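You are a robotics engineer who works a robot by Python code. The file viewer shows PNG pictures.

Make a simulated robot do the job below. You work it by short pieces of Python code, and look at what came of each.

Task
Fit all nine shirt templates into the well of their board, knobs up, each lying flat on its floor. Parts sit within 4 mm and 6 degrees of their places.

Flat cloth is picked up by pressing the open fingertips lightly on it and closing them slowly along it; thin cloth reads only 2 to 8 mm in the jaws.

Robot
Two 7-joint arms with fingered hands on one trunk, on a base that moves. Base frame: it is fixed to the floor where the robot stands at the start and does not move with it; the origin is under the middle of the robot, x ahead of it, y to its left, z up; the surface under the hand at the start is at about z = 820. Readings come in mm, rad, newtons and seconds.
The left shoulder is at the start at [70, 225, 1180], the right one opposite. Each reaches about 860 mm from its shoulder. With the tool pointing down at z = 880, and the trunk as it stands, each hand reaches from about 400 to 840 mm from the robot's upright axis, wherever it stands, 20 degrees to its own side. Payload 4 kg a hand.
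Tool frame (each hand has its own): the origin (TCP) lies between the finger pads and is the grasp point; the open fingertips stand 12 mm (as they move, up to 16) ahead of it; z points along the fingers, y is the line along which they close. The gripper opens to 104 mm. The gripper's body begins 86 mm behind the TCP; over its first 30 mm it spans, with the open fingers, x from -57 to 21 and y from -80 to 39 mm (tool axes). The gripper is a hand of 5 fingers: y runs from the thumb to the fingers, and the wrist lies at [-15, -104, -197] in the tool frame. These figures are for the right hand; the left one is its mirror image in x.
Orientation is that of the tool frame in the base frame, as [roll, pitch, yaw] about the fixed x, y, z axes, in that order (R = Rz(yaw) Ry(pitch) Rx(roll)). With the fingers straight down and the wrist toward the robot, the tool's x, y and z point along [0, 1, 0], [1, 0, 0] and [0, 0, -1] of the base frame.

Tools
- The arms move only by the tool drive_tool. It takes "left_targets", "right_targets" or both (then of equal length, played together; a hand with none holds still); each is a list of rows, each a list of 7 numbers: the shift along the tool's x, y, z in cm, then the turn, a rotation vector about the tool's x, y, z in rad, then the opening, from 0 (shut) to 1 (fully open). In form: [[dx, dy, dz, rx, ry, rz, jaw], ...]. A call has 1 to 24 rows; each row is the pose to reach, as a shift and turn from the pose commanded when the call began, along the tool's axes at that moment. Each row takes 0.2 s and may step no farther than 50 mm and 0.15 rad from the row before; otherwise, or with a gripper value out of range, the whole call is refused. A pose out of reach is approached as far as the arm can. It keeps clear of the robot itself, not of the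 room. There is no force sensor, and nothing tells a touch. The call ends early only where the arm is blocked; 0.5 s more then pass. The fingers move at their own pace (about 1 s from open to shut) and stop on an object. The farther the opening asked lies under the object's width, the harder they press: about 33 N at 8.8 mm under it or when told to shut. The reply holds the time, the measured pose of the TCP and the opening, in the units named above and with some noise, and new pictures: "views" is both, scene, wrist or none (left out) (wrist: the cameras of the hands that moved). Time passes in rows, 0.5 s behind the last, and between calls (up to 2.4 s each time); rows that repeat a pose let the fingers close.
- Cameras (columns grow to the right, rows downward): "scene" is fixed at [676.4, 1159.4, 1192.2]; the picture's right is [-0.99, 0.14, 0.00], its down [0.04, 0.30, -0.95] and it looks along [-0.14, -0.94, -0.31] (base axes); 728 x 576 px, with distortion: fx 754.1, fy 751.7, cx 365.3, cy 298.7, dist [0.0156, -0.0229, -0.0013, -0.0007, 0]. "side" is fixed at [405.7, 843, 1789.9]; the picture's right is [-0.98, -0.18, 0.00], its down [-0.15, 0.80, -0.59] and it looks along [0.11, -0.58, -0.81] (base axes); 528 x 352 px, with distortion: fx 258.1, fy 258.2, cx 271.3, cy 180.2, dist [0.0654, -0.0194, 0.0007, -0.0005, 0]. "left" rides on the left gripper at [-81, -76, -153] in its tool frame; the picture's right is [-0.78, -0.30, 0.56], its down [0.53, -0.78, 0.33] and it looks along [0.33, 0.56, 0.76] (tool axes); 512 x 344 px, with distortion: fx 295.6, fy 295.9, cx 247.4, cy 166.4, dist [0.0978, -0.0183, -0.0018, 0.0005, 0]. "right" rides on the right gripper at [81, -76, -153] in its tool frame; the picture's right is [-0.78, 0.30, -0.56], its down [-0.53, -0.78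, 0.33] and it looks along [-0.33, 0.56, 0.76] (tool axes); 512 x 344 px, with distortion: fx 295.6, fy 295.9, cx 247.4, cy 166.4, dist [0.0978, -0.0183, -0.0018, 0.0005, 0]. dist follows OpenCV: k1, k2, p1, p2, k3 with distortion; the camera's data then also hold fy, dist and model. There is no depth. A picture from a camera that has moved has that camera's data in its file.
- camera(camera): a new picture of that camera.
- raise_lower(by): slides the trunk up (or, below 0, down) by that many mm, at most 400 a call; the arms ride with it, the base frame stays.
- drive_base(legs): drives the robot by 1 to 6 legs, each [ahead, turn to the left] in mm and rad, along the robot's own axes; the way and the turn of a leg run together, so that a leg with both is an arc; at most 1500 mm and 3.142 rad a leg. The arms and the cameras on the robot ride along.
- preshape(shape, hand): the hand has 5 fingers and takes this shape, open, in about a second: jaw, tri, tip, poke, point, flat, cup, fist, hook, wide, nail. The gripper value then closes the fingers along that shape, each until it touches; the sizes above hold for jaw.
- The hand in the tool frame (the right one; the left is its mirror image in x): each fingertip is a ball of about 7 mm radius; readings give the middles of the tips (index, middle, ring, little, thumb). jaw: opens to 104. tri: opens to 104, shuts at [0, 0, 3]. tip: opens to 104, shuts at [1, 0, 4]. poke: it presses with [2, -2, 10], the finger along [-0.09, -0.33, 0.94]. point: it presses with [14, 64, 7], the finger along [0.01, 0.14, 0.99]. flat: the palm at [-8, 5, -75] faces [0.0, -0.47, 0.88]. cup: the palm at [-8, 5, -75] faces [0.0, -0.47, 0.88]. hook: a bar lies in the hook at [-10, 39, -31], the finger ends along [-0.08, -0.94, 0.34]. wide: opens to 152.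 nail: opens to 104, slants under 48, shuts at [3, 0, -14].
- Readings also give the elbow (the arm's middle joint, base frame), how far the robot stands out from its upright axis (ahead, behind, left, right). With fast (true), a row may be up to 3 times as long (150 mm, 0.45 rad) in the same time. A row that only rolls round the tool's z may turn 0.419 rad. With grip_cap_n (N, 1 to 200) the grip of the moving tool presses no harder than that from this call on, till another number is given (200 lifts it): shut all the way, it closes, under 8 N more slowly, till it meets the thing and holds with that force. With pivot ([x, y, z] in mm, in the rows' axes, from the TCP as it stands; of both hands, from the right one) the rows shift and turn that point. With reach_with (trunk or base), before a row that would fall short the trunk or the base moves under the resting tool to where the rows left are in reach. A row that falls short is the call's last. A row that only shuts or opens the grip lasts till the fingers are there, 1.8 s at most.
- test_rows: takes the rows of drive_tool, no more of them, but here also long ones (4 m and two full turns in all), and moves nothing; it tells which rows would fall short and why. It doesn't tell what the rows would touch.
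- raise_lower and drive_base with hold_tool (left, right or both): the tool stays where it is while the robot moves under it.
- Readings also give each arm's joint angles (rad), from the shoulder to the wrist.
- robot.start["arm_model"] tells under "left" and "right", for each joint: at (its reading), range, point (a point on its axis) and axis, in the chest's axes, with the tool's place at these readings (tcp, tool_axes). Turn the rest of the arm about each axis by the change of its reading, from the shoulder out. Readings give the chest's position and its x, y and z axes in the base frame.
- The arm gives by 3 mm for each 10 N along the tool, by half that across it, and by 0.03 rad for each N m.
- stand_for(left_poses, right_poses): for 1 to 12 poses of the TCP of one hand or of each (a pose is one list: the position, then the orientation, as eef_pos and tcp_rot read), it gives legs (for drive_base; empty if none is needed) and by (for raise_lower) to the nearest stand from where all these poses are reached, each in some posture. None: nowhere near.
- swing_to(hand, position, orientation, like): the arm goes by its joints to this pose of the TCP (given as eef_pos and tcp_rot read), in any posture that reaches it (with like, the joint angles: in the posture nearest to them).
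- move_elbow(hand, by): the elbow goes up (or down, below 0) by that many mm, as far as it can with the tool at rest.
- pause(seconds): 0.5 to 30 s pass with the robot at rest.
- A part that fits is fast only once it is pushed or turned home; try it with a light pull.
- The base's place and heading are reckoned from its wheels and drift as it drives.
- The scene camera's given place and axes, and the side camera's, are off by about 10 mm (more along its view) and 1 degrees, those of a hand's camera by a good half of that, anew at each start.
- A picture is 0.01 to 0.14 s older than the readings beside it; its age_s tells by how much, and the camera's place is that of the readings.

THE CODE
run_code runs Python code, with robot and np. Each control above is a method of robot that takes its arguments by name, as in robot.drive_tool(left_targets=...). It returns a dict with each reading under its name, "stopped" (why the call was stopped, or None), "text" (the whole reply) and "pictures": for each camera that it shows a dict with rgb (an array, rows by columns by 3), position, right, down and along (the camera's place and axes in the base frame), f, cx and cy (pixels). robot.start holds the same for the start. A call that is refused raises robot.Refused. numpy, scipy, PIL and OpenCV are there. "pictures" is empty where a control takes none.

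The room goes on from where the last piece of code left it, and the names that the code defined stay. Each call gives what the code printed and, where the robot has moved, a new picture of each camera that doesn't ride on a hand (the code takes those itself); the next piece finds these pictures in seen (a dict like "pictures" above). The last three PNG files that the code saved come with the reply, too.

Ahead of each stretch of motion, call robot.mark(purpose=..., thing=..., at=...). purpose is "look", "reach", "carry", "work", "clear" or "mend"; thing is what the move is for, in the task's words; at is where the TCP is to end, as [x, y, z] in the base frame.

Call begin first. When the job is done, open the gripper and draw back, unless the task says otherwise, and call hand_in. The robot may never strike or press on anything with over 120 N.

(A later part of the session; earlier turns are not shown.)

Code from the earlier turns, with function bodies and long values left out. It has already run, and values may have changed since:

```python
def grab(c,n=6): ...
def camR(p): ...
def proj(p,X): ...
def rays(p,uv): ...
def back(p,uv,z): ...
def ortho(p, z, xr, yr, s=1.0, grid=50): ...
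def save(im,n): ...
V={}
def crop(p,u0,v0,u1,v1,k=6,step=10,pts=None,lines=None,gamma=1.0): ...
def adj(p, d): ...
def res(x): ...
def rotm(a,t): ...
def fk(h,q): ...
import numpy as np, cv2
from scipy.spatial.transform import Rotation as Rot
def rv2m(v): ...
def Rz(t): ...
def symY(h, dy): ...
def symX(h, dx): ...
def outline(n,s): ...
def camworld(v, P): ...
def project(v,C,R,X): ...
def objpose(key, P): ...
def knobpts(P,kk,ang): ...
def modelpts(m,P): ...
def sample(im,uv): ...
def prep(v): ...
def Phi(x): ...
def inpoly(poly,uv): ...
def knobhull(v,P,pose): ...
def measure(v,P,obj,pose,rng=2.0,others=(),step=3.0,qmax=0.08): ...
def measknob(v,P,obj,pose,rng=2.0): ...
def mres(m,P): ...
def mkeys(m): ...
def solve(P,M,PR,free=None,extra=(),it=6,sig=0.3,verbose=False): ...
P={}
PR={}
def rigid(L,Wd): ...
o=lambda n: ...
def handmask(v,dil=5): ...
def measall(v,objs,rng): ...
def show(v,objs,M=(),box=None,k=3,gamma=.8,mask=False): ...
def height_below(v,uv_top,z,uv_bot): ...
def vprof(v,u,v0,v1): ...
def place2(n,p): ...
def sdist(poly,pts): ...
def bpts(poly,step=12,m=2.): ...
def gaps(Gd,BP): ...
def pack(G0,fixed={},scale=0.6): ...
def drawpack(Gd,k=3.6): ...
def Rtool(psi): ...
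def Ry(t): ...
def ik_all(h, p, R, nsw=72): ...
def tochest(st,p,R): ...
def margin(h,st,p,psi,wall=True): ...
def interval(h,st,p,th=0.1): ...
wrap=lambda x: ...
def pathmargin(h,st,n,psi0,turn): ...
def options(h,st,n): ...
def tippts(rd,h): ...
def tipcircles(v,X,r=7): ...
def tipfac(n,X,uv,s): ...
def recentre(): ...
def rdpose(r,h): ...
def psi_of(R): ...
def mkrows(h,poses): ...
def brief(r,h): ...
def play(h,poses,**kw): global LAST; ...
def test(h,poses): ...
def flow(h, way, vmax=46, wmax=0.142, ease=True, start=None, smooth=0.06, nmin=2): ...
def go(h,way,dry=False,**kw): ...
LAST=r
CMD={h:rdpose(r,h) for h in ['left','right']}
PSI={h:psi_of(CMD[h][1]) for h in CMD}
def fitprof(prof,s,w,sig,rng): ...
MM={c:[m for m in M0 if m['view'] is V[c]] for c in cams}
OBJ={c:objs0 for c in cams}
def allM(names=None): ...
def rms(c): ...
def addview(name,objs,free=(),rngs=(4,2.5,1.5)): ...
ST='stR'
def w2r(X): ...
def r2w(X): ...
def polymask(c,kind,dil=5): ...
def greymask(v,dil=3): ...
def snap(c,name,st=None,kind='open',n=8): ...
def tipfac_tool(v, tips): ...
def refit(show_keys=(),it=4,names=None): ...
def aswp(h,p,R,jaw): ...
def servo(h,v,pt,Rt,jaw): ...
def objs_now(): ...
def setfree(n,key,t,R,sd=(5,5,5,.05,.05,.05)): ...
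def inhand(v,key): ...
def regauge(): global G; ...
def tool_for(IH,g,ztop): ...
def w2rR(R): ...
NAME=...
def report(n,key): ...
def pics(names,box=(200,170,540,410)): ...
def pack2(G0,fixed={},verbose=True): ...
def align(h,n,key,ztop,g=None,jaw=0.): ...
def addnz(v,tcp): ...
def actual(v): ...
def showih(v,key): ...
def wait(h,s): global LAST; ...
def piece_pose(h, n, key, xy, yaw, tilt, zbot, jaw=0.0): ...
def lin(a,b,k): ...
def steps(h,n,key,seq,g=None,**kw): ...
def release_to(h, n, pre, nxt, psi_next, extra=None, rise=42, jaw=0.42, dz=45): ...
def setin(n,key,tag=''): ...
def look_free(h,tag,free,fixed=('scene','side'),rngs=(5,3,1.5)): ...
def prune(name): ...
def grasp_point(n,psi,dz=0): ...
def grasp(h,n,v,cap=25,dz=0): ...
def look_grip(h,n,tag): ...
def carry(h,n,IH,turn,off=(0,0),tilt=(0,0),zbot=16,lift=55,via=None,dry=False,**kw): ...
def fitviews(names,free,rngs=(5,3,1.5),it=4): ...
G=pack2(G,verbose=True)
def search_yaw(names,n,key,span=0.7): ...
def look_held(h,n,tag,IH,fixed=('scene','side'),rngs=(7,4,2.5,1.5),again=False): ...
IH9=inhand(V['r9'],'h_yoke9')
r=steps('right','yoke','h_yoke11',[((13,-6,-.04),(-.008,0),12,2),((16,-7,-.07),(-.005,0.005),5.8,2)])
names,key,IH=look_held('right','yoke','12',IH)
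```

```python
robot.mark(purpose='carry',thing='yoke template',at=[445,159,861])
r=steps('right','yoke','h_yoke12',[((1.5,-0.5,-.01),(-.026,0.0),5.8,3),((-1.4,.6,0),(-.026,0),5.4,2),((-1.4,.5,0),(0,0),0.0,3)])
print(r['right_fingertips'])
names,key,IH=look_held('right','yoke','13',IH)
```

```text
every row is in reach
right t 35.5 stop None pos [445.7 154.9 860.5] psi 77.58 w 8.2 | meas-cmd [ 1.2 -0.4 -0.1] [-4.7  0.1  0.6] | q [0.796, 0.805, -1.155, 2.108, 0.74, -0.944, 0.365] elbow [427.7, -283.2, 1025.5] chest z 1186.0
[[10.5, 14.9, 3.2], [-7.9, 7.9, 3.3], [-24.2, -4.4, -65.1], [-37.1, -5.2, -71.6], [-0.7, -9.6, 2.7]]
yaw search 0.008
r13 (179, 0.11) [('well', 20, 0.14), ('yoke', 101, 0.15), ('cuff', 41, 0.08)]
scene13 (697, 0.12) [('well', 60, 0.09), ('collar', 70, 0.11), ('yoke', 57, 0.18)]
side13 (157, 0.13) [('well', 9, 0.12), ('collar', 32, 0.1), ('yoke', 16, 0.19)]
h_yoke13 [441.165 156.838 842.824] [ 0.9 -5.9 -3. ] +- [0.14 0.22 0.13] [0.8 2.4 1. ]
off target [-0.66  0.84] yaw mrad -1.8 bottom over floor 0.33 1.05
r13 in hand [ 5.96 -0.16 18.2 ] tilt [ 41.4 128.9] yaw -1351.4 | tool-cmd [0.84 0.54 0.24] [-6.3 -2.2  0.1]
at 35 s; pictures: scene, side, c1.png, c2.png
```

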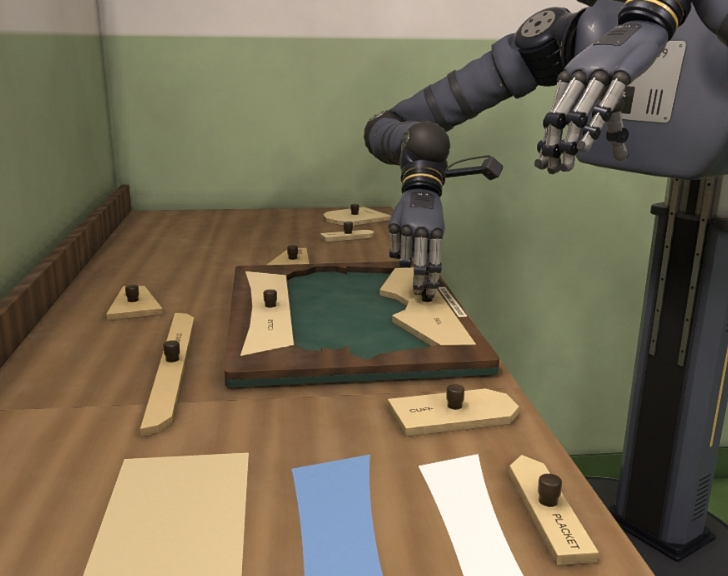

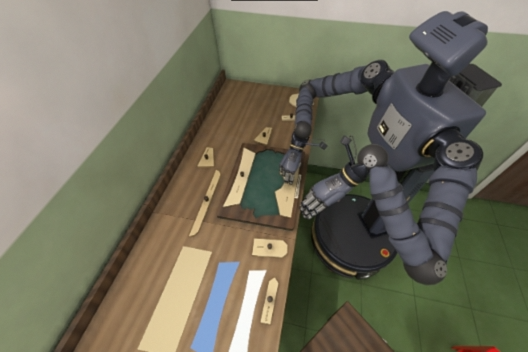

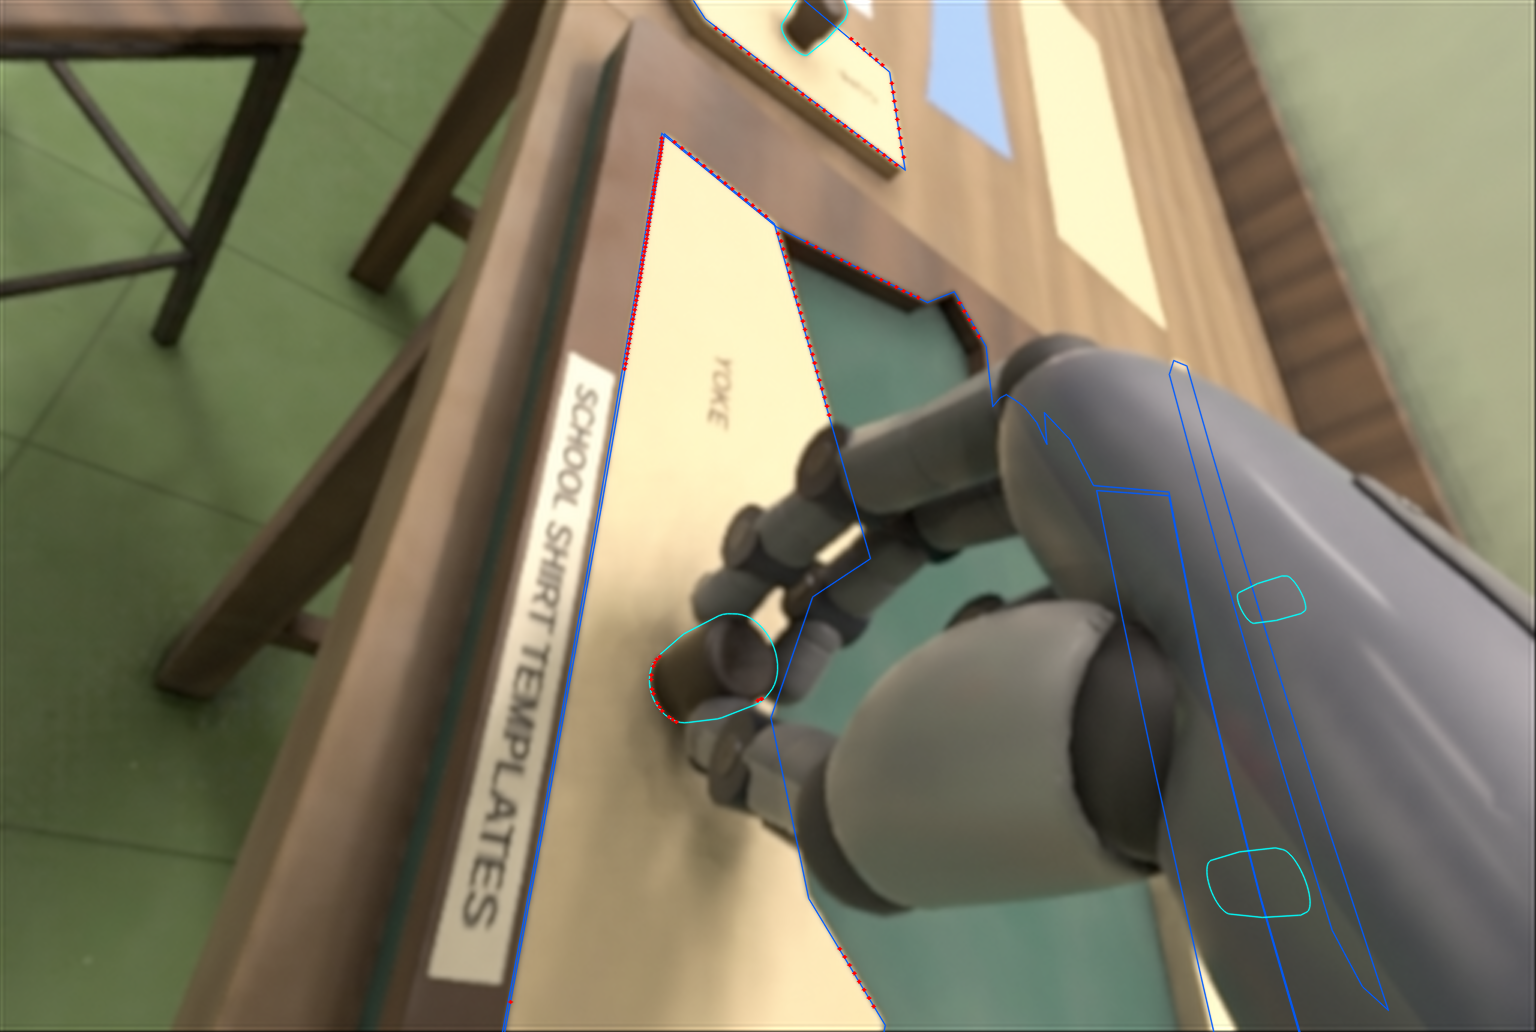

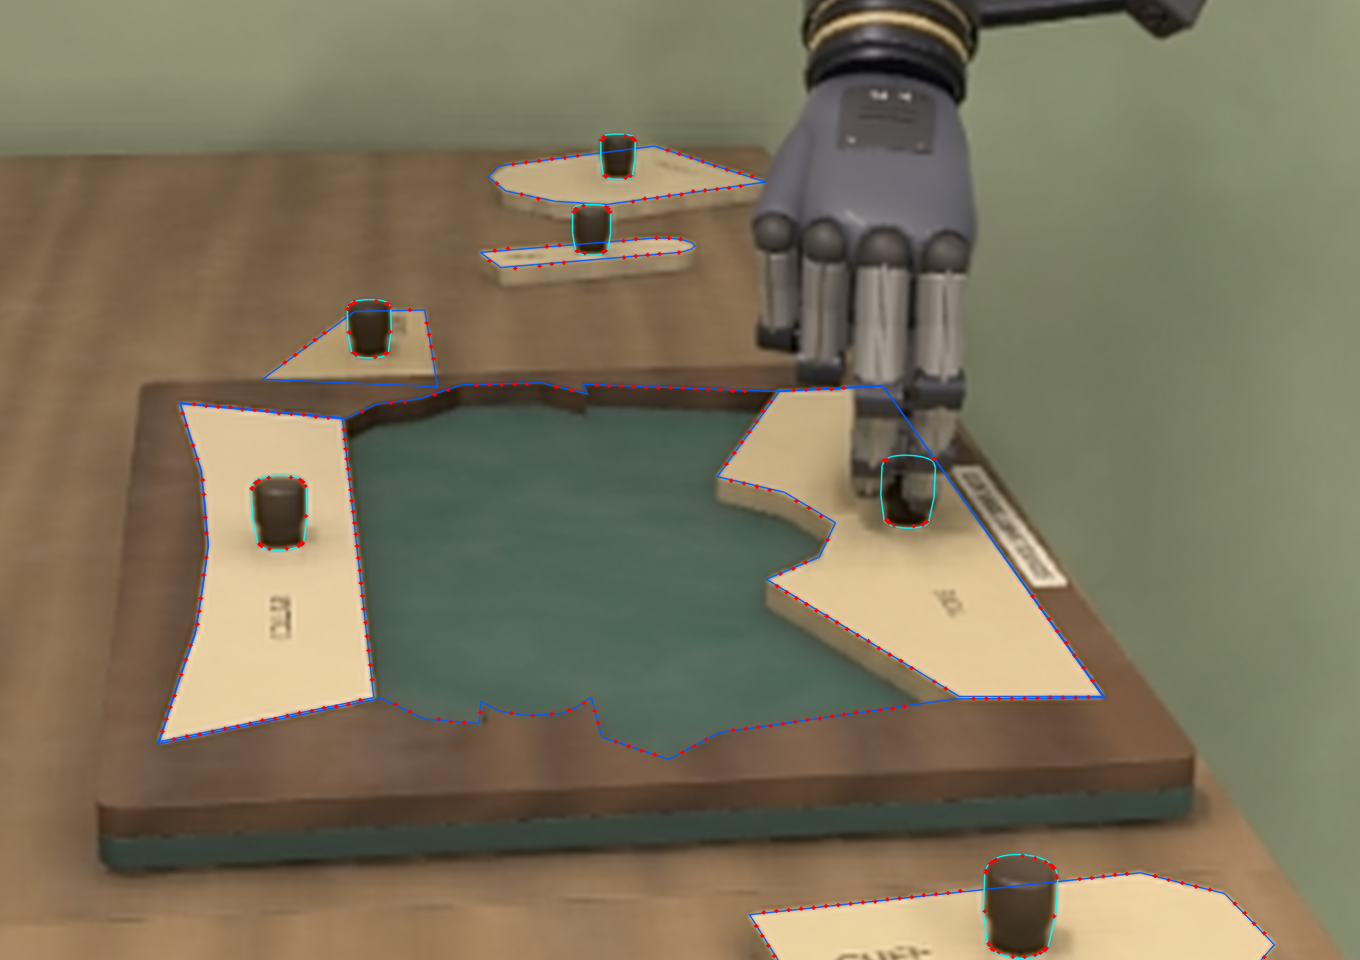

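```python
def release_to(h,n,pre,nxt,psi_next,extra=None,rise=42,jaw=.42,dz=45):
    cur=pre[-1] if pre else (*CMD[h],0.)
    if pre: assert test(h,list(pre)); play(h,list(pre))
    robot.mark(purpose='clear',thing=NAME[n],at=(cur[0]+[0,0,rise]).round().tolist())
    play(h,[(cur[0],cur[1],0.30)]); ps=psi_of(CMD[h][1]); PSI[h]=ps+2*np.pi*round((PSI[h]-ps)/2/np.pi)
    if nxt is None: return
    g=grasp_point(nxt,psi_next); p0=CMD[h][0]; tl=Rot.from_matrix(CMD[h][1]@Rtool(PSI[h]).T).as_rotvec()
    robot.mark(purpose='reach',thing=NAME[nxt],at=g.round().tolist())
    d=g-p0; d[2]=0; u=d/np.linalg.norm(d)
    way=[(p0+[0,0,rise-10],PSI[h],.34,tl),(p0+u*30+[0,0,rise+8],PSI[h]+.04*(psi_next-PSI[h]),.38,tl*.6)]+(extra or [])+[(g+[0,0,dz],psi_next,jaw)]
    return go(h,way)
r=release_to('right','yoke',[],'tab',np.radians(108))
setin('yoke','h_yoke13')
if r:
    names=look_free('right','14',['p_yoke_in']); print(P['p_yoke_in']-G['yoke'],P['n_r14']); pics(names)
```

```text
right t 37.0 stop None pos [443.9 154.9 859.8] psi 77.58 w 32.7 | meas-cmd [-0.6 -0.4 -0.8] [-4.7  0.1  0.6] | q [0.792, 0.803, -1.155, 2.108, 0.738, -0.941, 0.365] elbow [428.1, -284.2, 1020.7] chest z 1185.9
12 rows
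every row is in reach
right t 40.0 stop None pos [ 505.4 -298.9  894.1] psi 107.8 w 43.0 | meas-cmd [-0.2  0.1  0.9] [ 3.4  1.1 -3.6] | q [0.744, 1.815, -1.225, 1.684, 2.429, -1.171, -1.847] elbow [286.0, -470.8, 1231.7] chest z 1181.1
r14 (271, 0.22) [('well', 33, 0.26), ('collar', 33, 0.1), ('stand', 31, 0.06), ('yoke', 45, 0.33), ('cuff', 5, 0.26), ('tab', 63, 0.23)]
scene14 (700, 0.12) [('well', 59, 0.09), ('collar', 70, 0.11), ('yoke', 67, 0.11)]
side14 (178, 0.13) [('well', 12, 0.17), ('collar', 32, 0.1), ('yoke', 30, 0.16)]
p_yoke_in [441.009 156.405  -0.002] [] +- [0.09 0.22 0.  ] []
[-0.815  0.404 -0.001] [-0.784  0.959 -0.719  0.002 -0.004 -0.001]
at 40 s; pictures: scene, side, c1.png, c2.png
```

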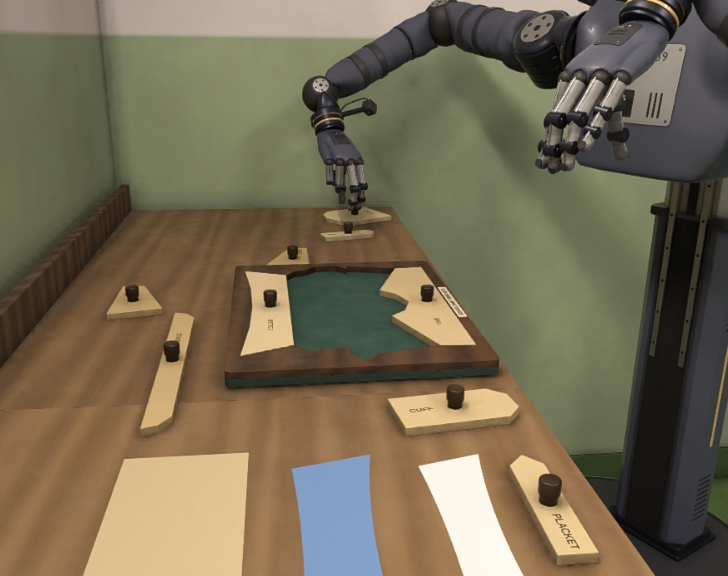

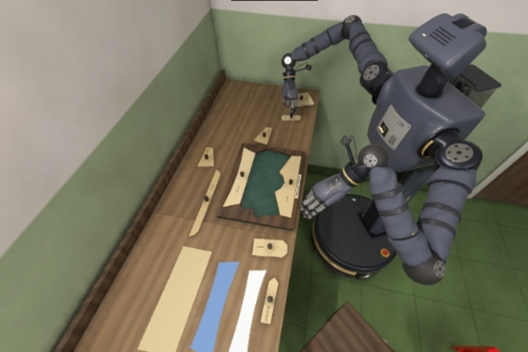

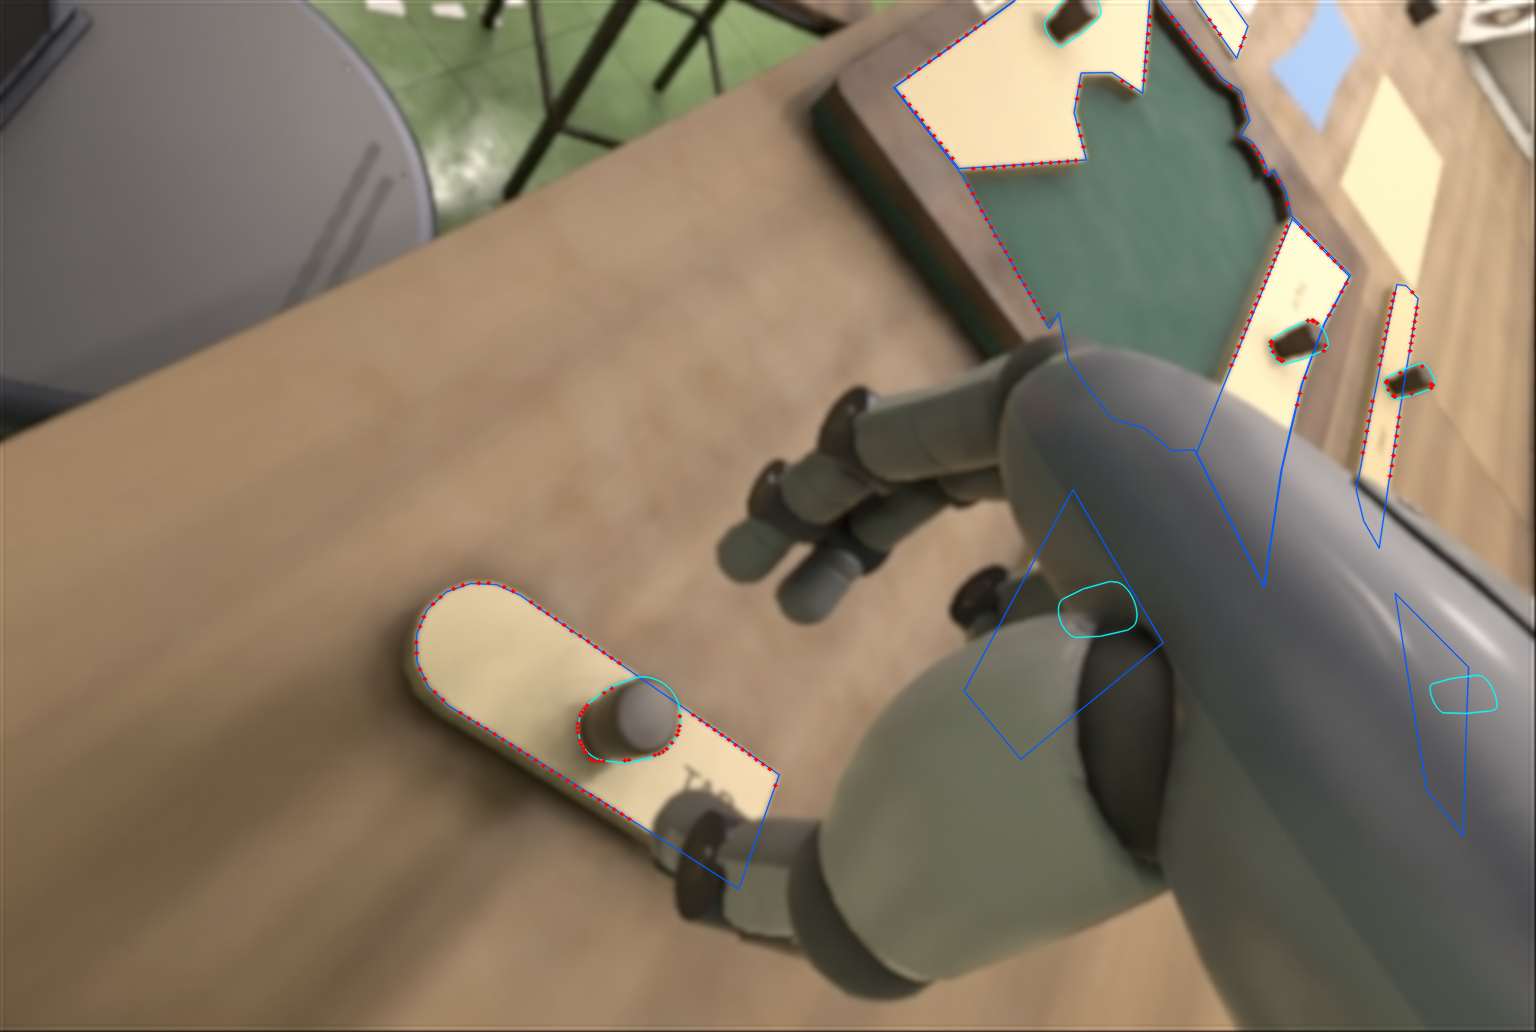

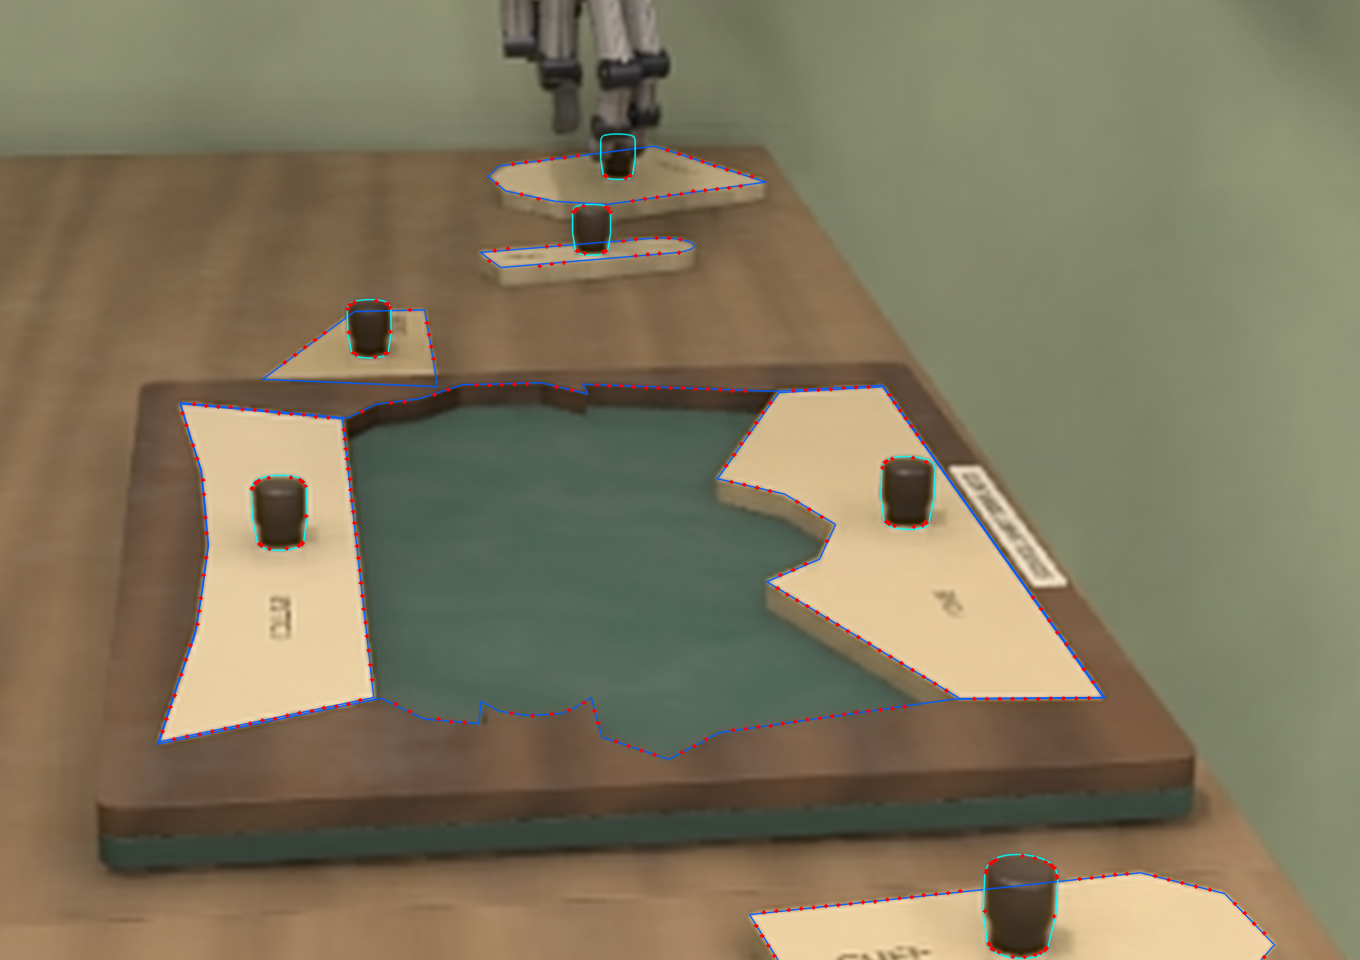

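```python
prune('scene14'); prune('side14')
for t_ in ['10','11','12']:
    for c in ['r','scene','side']: MM.pop(c+t_,None)
refit(); MM['r14']=measall(V['r14'],OBJ['r14'],1.5)
sd=refit(['H','m_right','stR','n_r14','p_tab','s_tab','s_yoke','p_well','p_collar_in','p_yoke_in']); print({c:rms(c) for c in MM})
def grasp(h,n,v,cap=8,dz=0,ox=-0.6,oy=-0.3):
    pa,Ra=actual(v); Rt=Rtool(psi_of(Ra)); k=np.r_[P['p_'+n][:2],P['H'][0]+P['H'][1]+18.0+dz]-Rt@np.array([ox if h=='right' else -ox,oy,0])
    w=servo(h,v,k,Rt,0.30); print('shift',(k-pa).round(1))
    poses,ps=flow(h,[w],vmax=22); poses+=[(poses[-1][0],poses[-1][1],0.)]*2
    assert test(h,poses)
    r=play(h,poses,grip_cap_n=cap); PSI[h]=ps; print(r[h+'_fingertips']); return r
r=grasp('right','tab',V['r14'])
IH=look_grip('right','tab','15')
```

```text
H [821.34    9.164 833.293 842.53 ] +- [0.47 0.08 0.46 0.45]
m_right [-2.058 -2.045  4.824  0.001  0.002 -0.014] +- [0.3  0.33 0.5  0.   0.   0.  ]
stR [ 0.163 -2.64   0.291  0.    -0.    -0.006] +- [0.56 0.74 0.33 0.   0.   0.  ]
n_r14 [-0.235  0.557 -0.525  0.002 -0.002 -0.   ] +- [0.49 0.56 0.42 0.   0.   0.  ]
p_tab [ 503.31  -302.029    1.804] +- [0.6  0.74 0.  ]
s_tab [-52.964  15.99   37.684  53.833   0.433] +- [0.25 0.07 0.49 0.19 0.14]
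s_yoke [ 25.814  38.114  35.703  59.871  56.148  18.599 165.218 -25.855 168.974  -0.181] +- [0.26 0.23 0.31 0.19 0.25 0.24 0.35 0.11 0.35 0.14]
p_well [556.771 155.213   0.003] +- [0.66 0.87 0.  ]
p_collar_in [663.676 155.313  -0.001] +- [0.51 0.76 0.  ]
p_yoke_in [441.131 156.594  -0.002] +- [0.46 0.76 0.  ]
{'scene0': (730, 0.11), 'side0': (177, 0.12), 'left0': (296, 0.07), 'right0': (403, 0.08), 'right1': (366, 0.06), 'left1': (223, 0.1), 'side1': (172, 0.12), 'r2': (230, 0.07), 'r3': (221, 0.09), 'r4': (378, 0.08), 'scene4': (60, 0.12), 'side4': (27, 0.16), 'r6': (367, 0.09), 'scene6': (58, 0.12), 'side6': (21, 0.11), 'r7': (346, 0.09), 'scene7': (65, 0.1), 'side7': (23, 0.09), 'r8': (240, 0.07), 'scene8': (92, 0.11), 'side8': (32, 0.08), 'r9': (202, 0.07), 'r13': (179, 0.09), 'scene13': (163, 0.12), 'side13': (48, 0.1), 'r14': (276, 0.13), 'scene14': (176, 0.11), 'side14': (62, 0.1)}
shift [ -0.3  -0.2 -46.3]
every row is in reach
right t 42.8 stop None pos [ 505.6 -299.2  846. ] psi 107.85 w 12.8 | meas-cmd [ 0.3  0.  -0.9] [ 0.4 -0.5 -2.6] | q [0.707, 1.742, -1.295, 1.634, 2.424, -1.087, -1.909] elbow [305.5, -468.2, 1211.2] chest z 1181.1
[[9.4, 12.8, 4.1], [-9.0, 12.3, 3.8], [-24.7, -7.1, -61.8], [-36.3, -7.9, -67.6], [0.7, -13.6, 1.3]]
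r15 (234, 0.13) [('well', 42, 0.16), ('collar', 47, 0.13), ('stand', 44, 0.12), ('yoke', 25, 0.21), ('tab', 41, 0.11)]
h_tab15 [ 503.764 -302.774  830.554] [ -11.6    3.3 1777.4] +- [0.37 0.57 0.55] [10.1 14.8  9.9]
moved [ 0.455 -0.745] z 0.05010737145568811 yaw -0.027001350663301338
r15 in hand [-0.03  0.13 16.18] tilt [4.3 5.6] yaw -97.8 | tool-cmd [ 1.2  -1.25 -0.37] [-0.4 -1.  -3.5]
at 43 s; pictures: scene, side, c1.png
```

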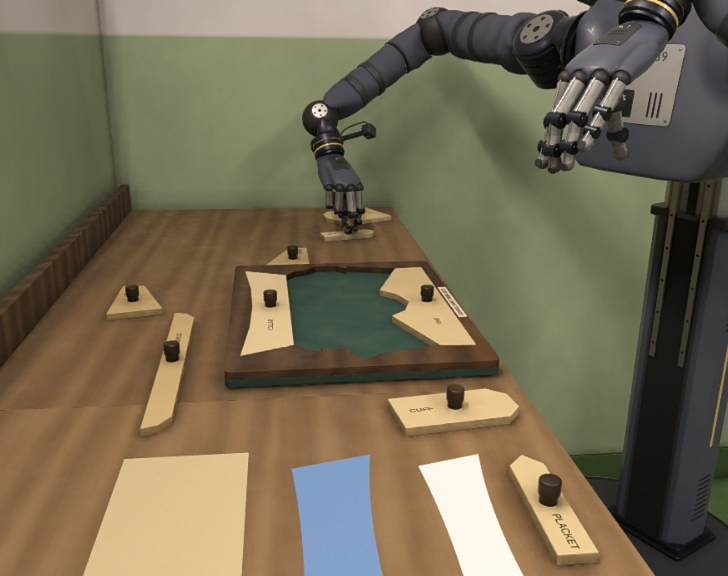

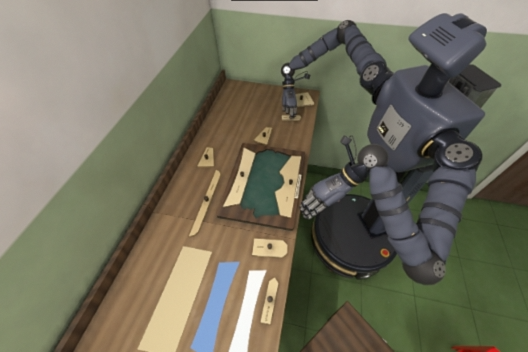

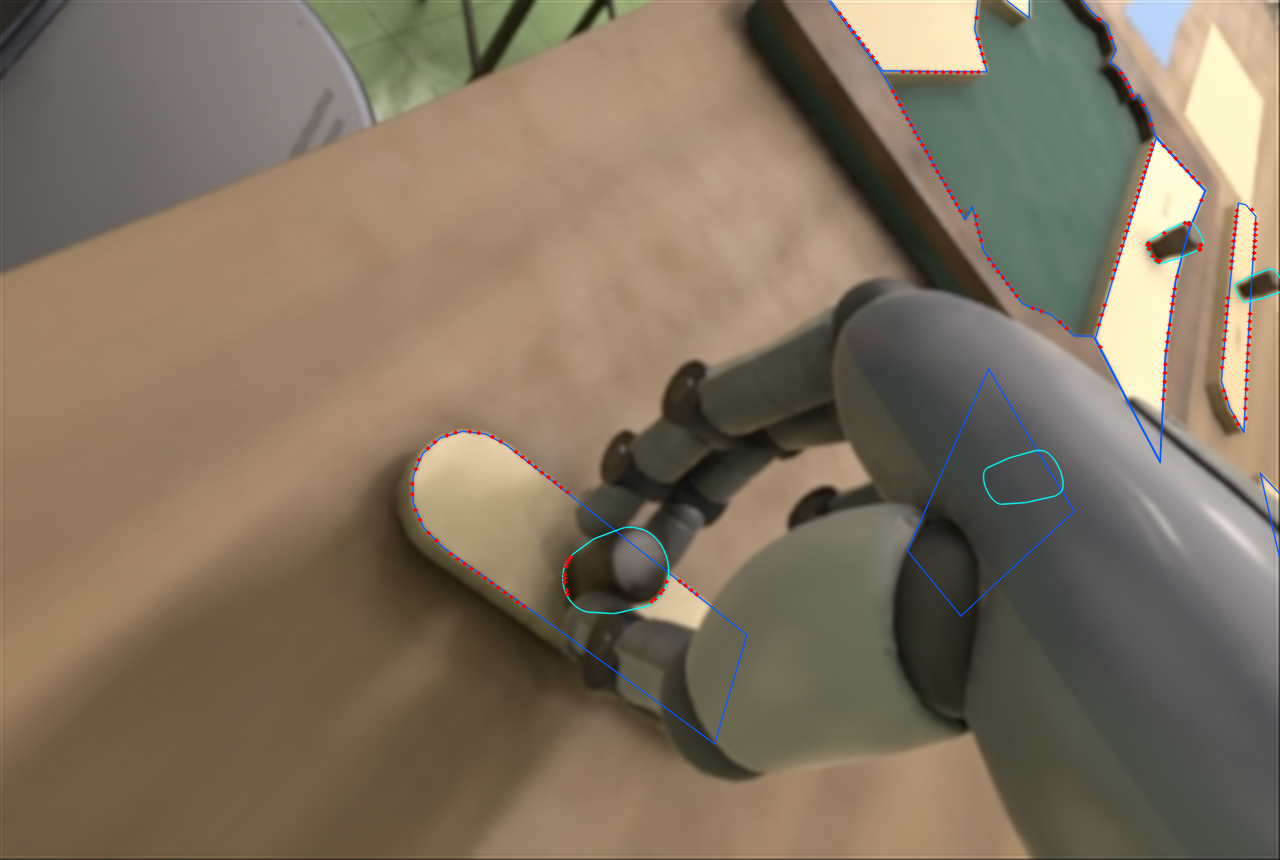

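```python
G=pack2(G,verbose=False); print(G['tab'])
r=carry('right','tab',IH,np.radians(-102),off=(0,-9),tilt=(0,0),zbot=4,lift=50)
if r:
    print(r['right_fingertips']); names,key,IH=look_held('right','tab','16',IH)
```

```text
[588.212 265.72   -0.001]
18 rows
every row is in reach
right t 46.7 stop None pos [586.4 260.4 863. ] psi 6.03 w 12.8 | meas-cmd [-0.7  0.7  0.7] [-3.4 -1.8  2.3] | q [1.044, 0.185, -1.162, 1.34, 0.353, -1.574, 1.333] elbow [439.2, -71.5, 1025.2] chest z 1186.2
[[9.4, 12.8, 4.1], [-9.0, 12.3, 3.8], [-25.3, -3.7, -66.4], [-36.2, -6.3, -70.4], [0.7, -13.6, 1.3]]
yaw search -0.052
r16 (312, 0.15) [('well', 52, 0.21), ('collar', 62, 0.2), ('stand', 99, 0.12), ('tab', 32, 0.16), ('facA', 8, 0.22)]
scene16 (628, 0.11) [('well', 36, 0.11), ('collar', 70, 0.11), ('yoke', 66, 0.1), ('tab', 10, 0.13)]
side16 (155, 0.12) [('well', 8, 0.1), ('collar', 23, 0.1), ('yoke', 24, 0.14), ('tab', 1, 0.14)]
h_tab16 [586.878 256.621 847.317] [ -5.8   2.2 -12. ] +- [0.15 0.12 0.26] [7.1 7.2 5. ]
off target [-1.33 -9.1 ] yaw mrad -10.8 bottom over floor 4.54 5.2
r16 in hand [ 0.15 -0.3  15.98] tilt [ 0.3 12.1] yaw -111.6 | tool-cmd [-0.95 -0.22  0.67] [-1.2 -3.9  3. ]
at 47 s; pictures: scene, side, c1.png, c2.png
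```

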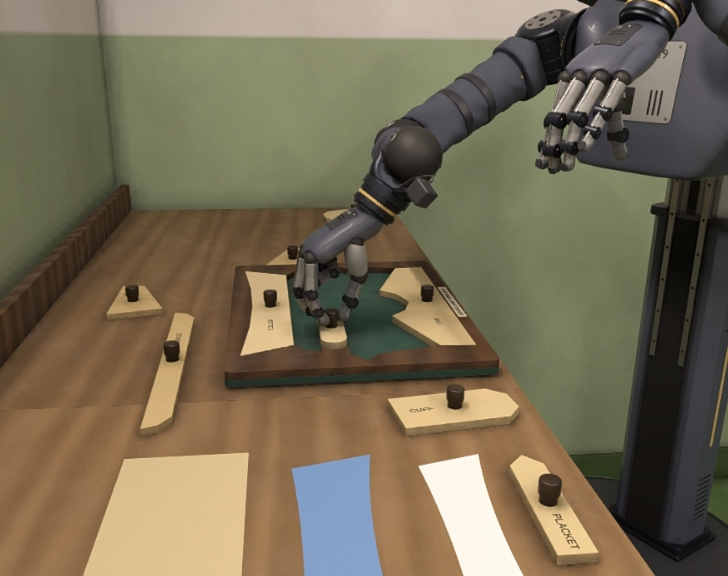

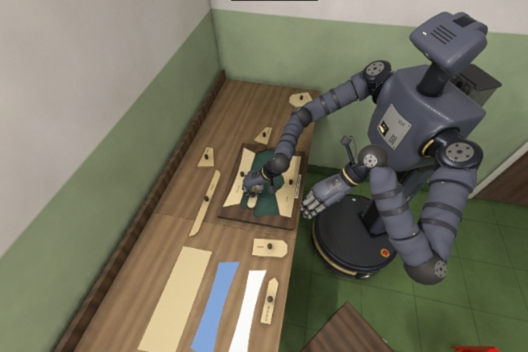

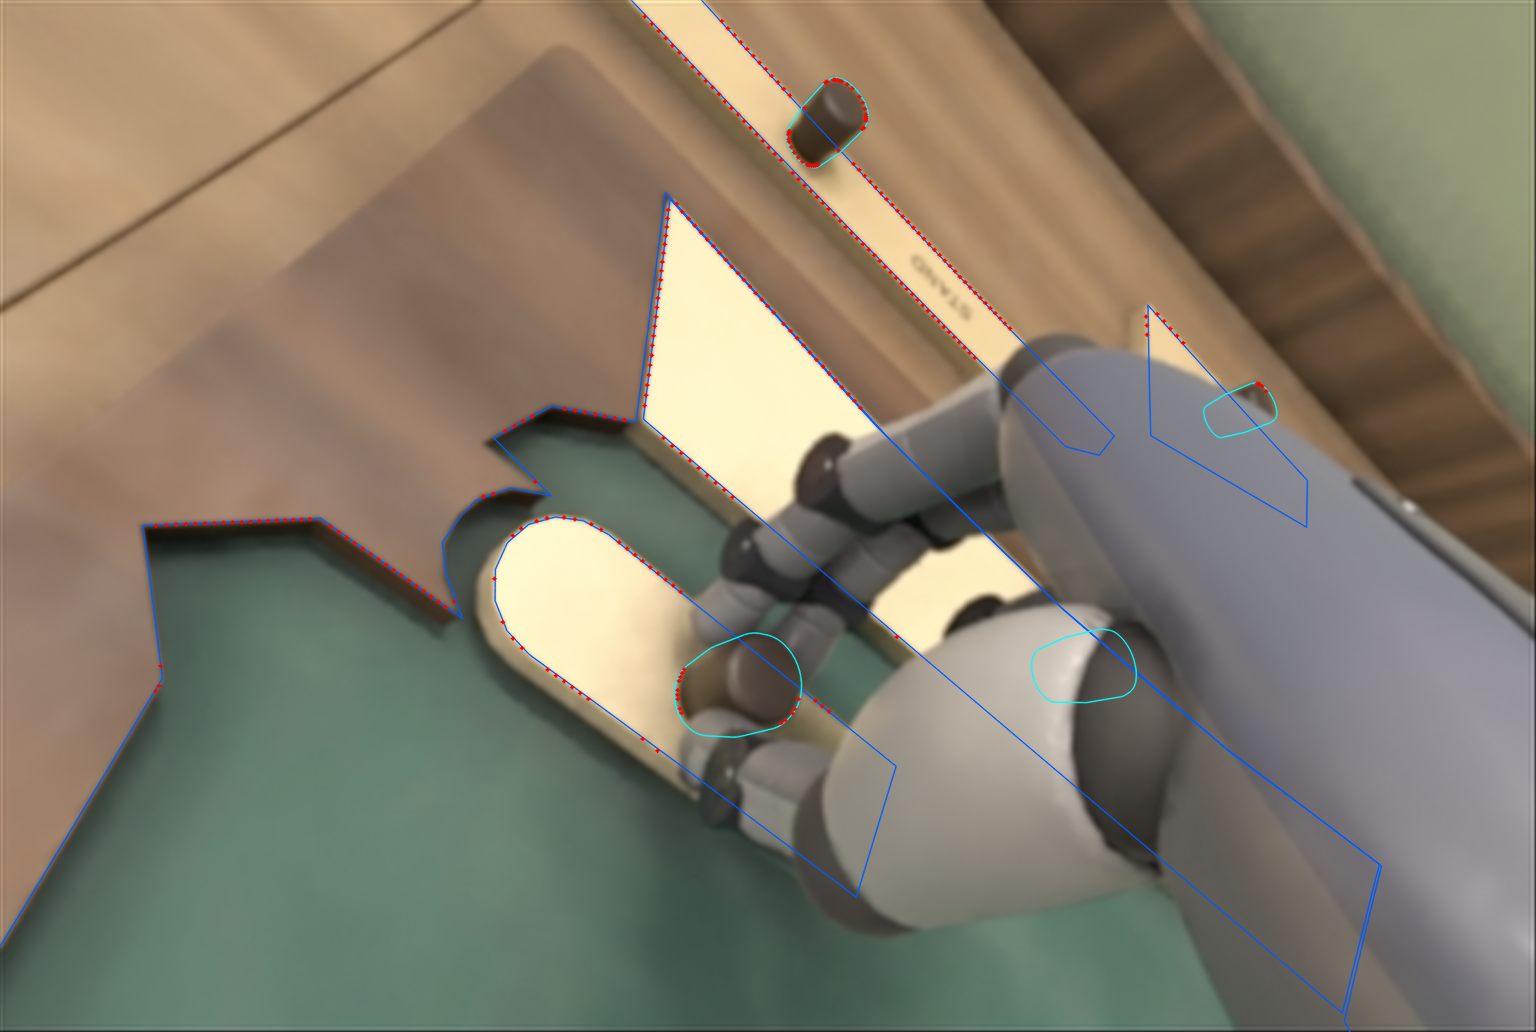

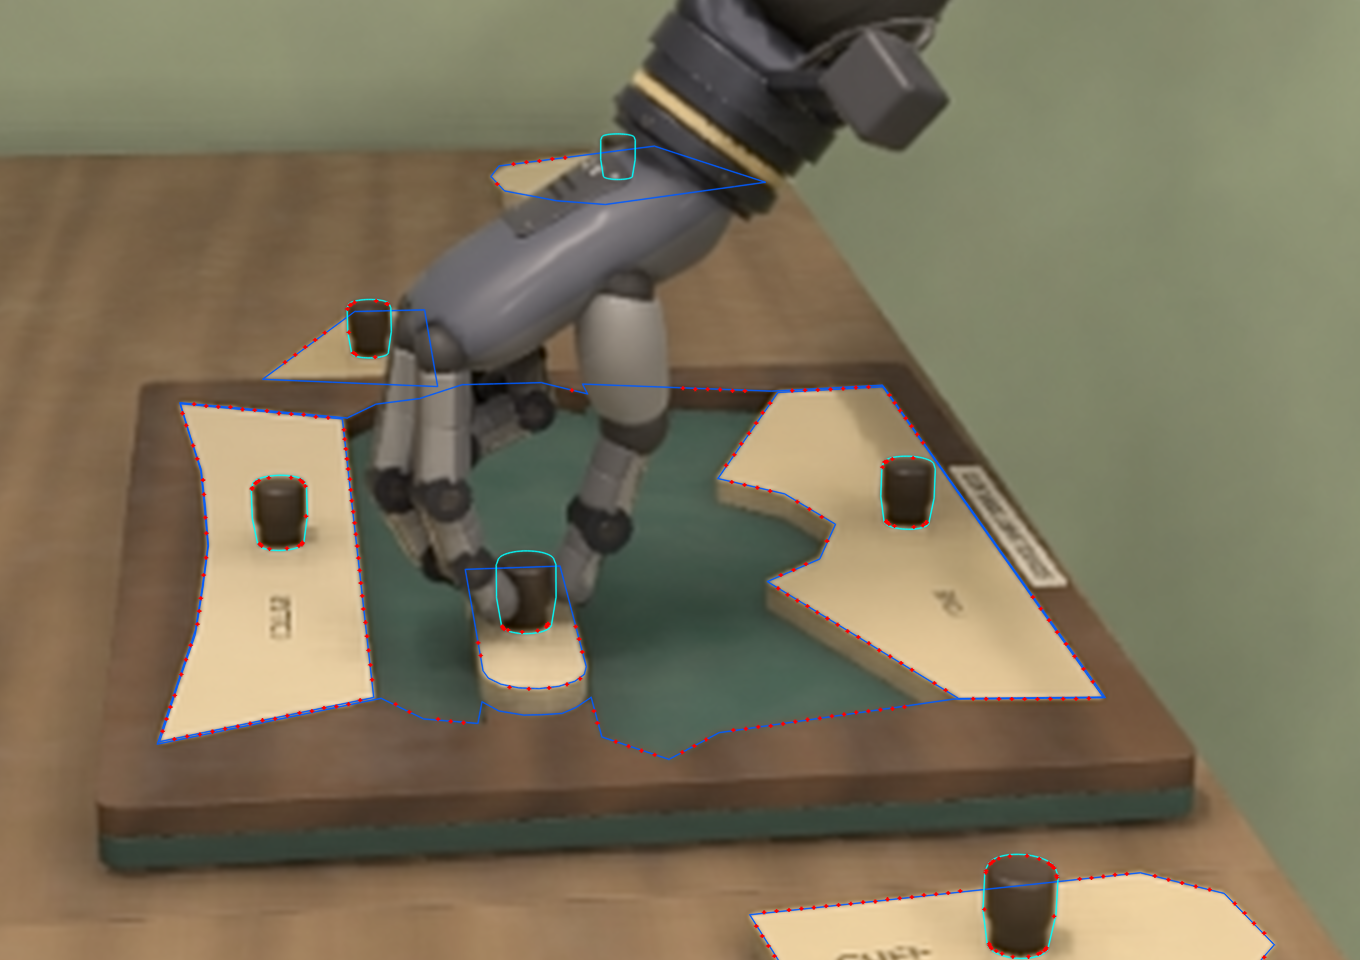

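```python
r=steps('right','tab','h_tab16',[((0,-2),(0,0),1.5,2),((0,.9),(0,0),-0.2,2)])
names,key,IH=look_held('right','tab','17',IH)
```

```text
every row is in reach
right t 47.8 stop None pos [588.4 269.1 857. ] psi 6.54 w 12.8 | meas-cmd [ 0.  -0.5 -0.2] [ 1.1 -1.6  0.5] | q [1.042, 0.164, -1.164, 1.302, 0.344, -1.541, 1.33] elbow [436.2, -65.8, 1026.0] chest z 1186.3
yaw search -0.028
r17 (294, 0.14) [('well', 47, 0.2), ('collar', 59, 0.2), ('stand', 93, 0.11), ('tab', 28, 0.15), ('facA', 5, 0.18)]
scene17 (638, 0.11) [('well', 36, 0.11), ('collar', 70, 0.11), ('yoke', 66, 0.1), ('tab', 11, 0.13)]
side17 (154, 0.12) [('well', 9, 0.12), ('collar', 23, 0.1), ('yoke', 23, 0.1)]
h_tab17 [588.43  264.827 842.58 ] [ -7.6  -4.3 -10. ] +- [0.14 0.1  0.24] [6.7 7.9 4.8]
off target [ 0.22 -0.89] yaw mrad -8.9 bottom over floor -0.3 0.59
r17 in hand [-0.02 -0.25 15.7 ] tilt [-11.1   8.5] yaw -118.0 | tool-cmd [-0.78 -1.92  0.71] [ 2.2 -3.5  0.6]
at 48 s; pictures: scene, side, c1.png, c2.png
```

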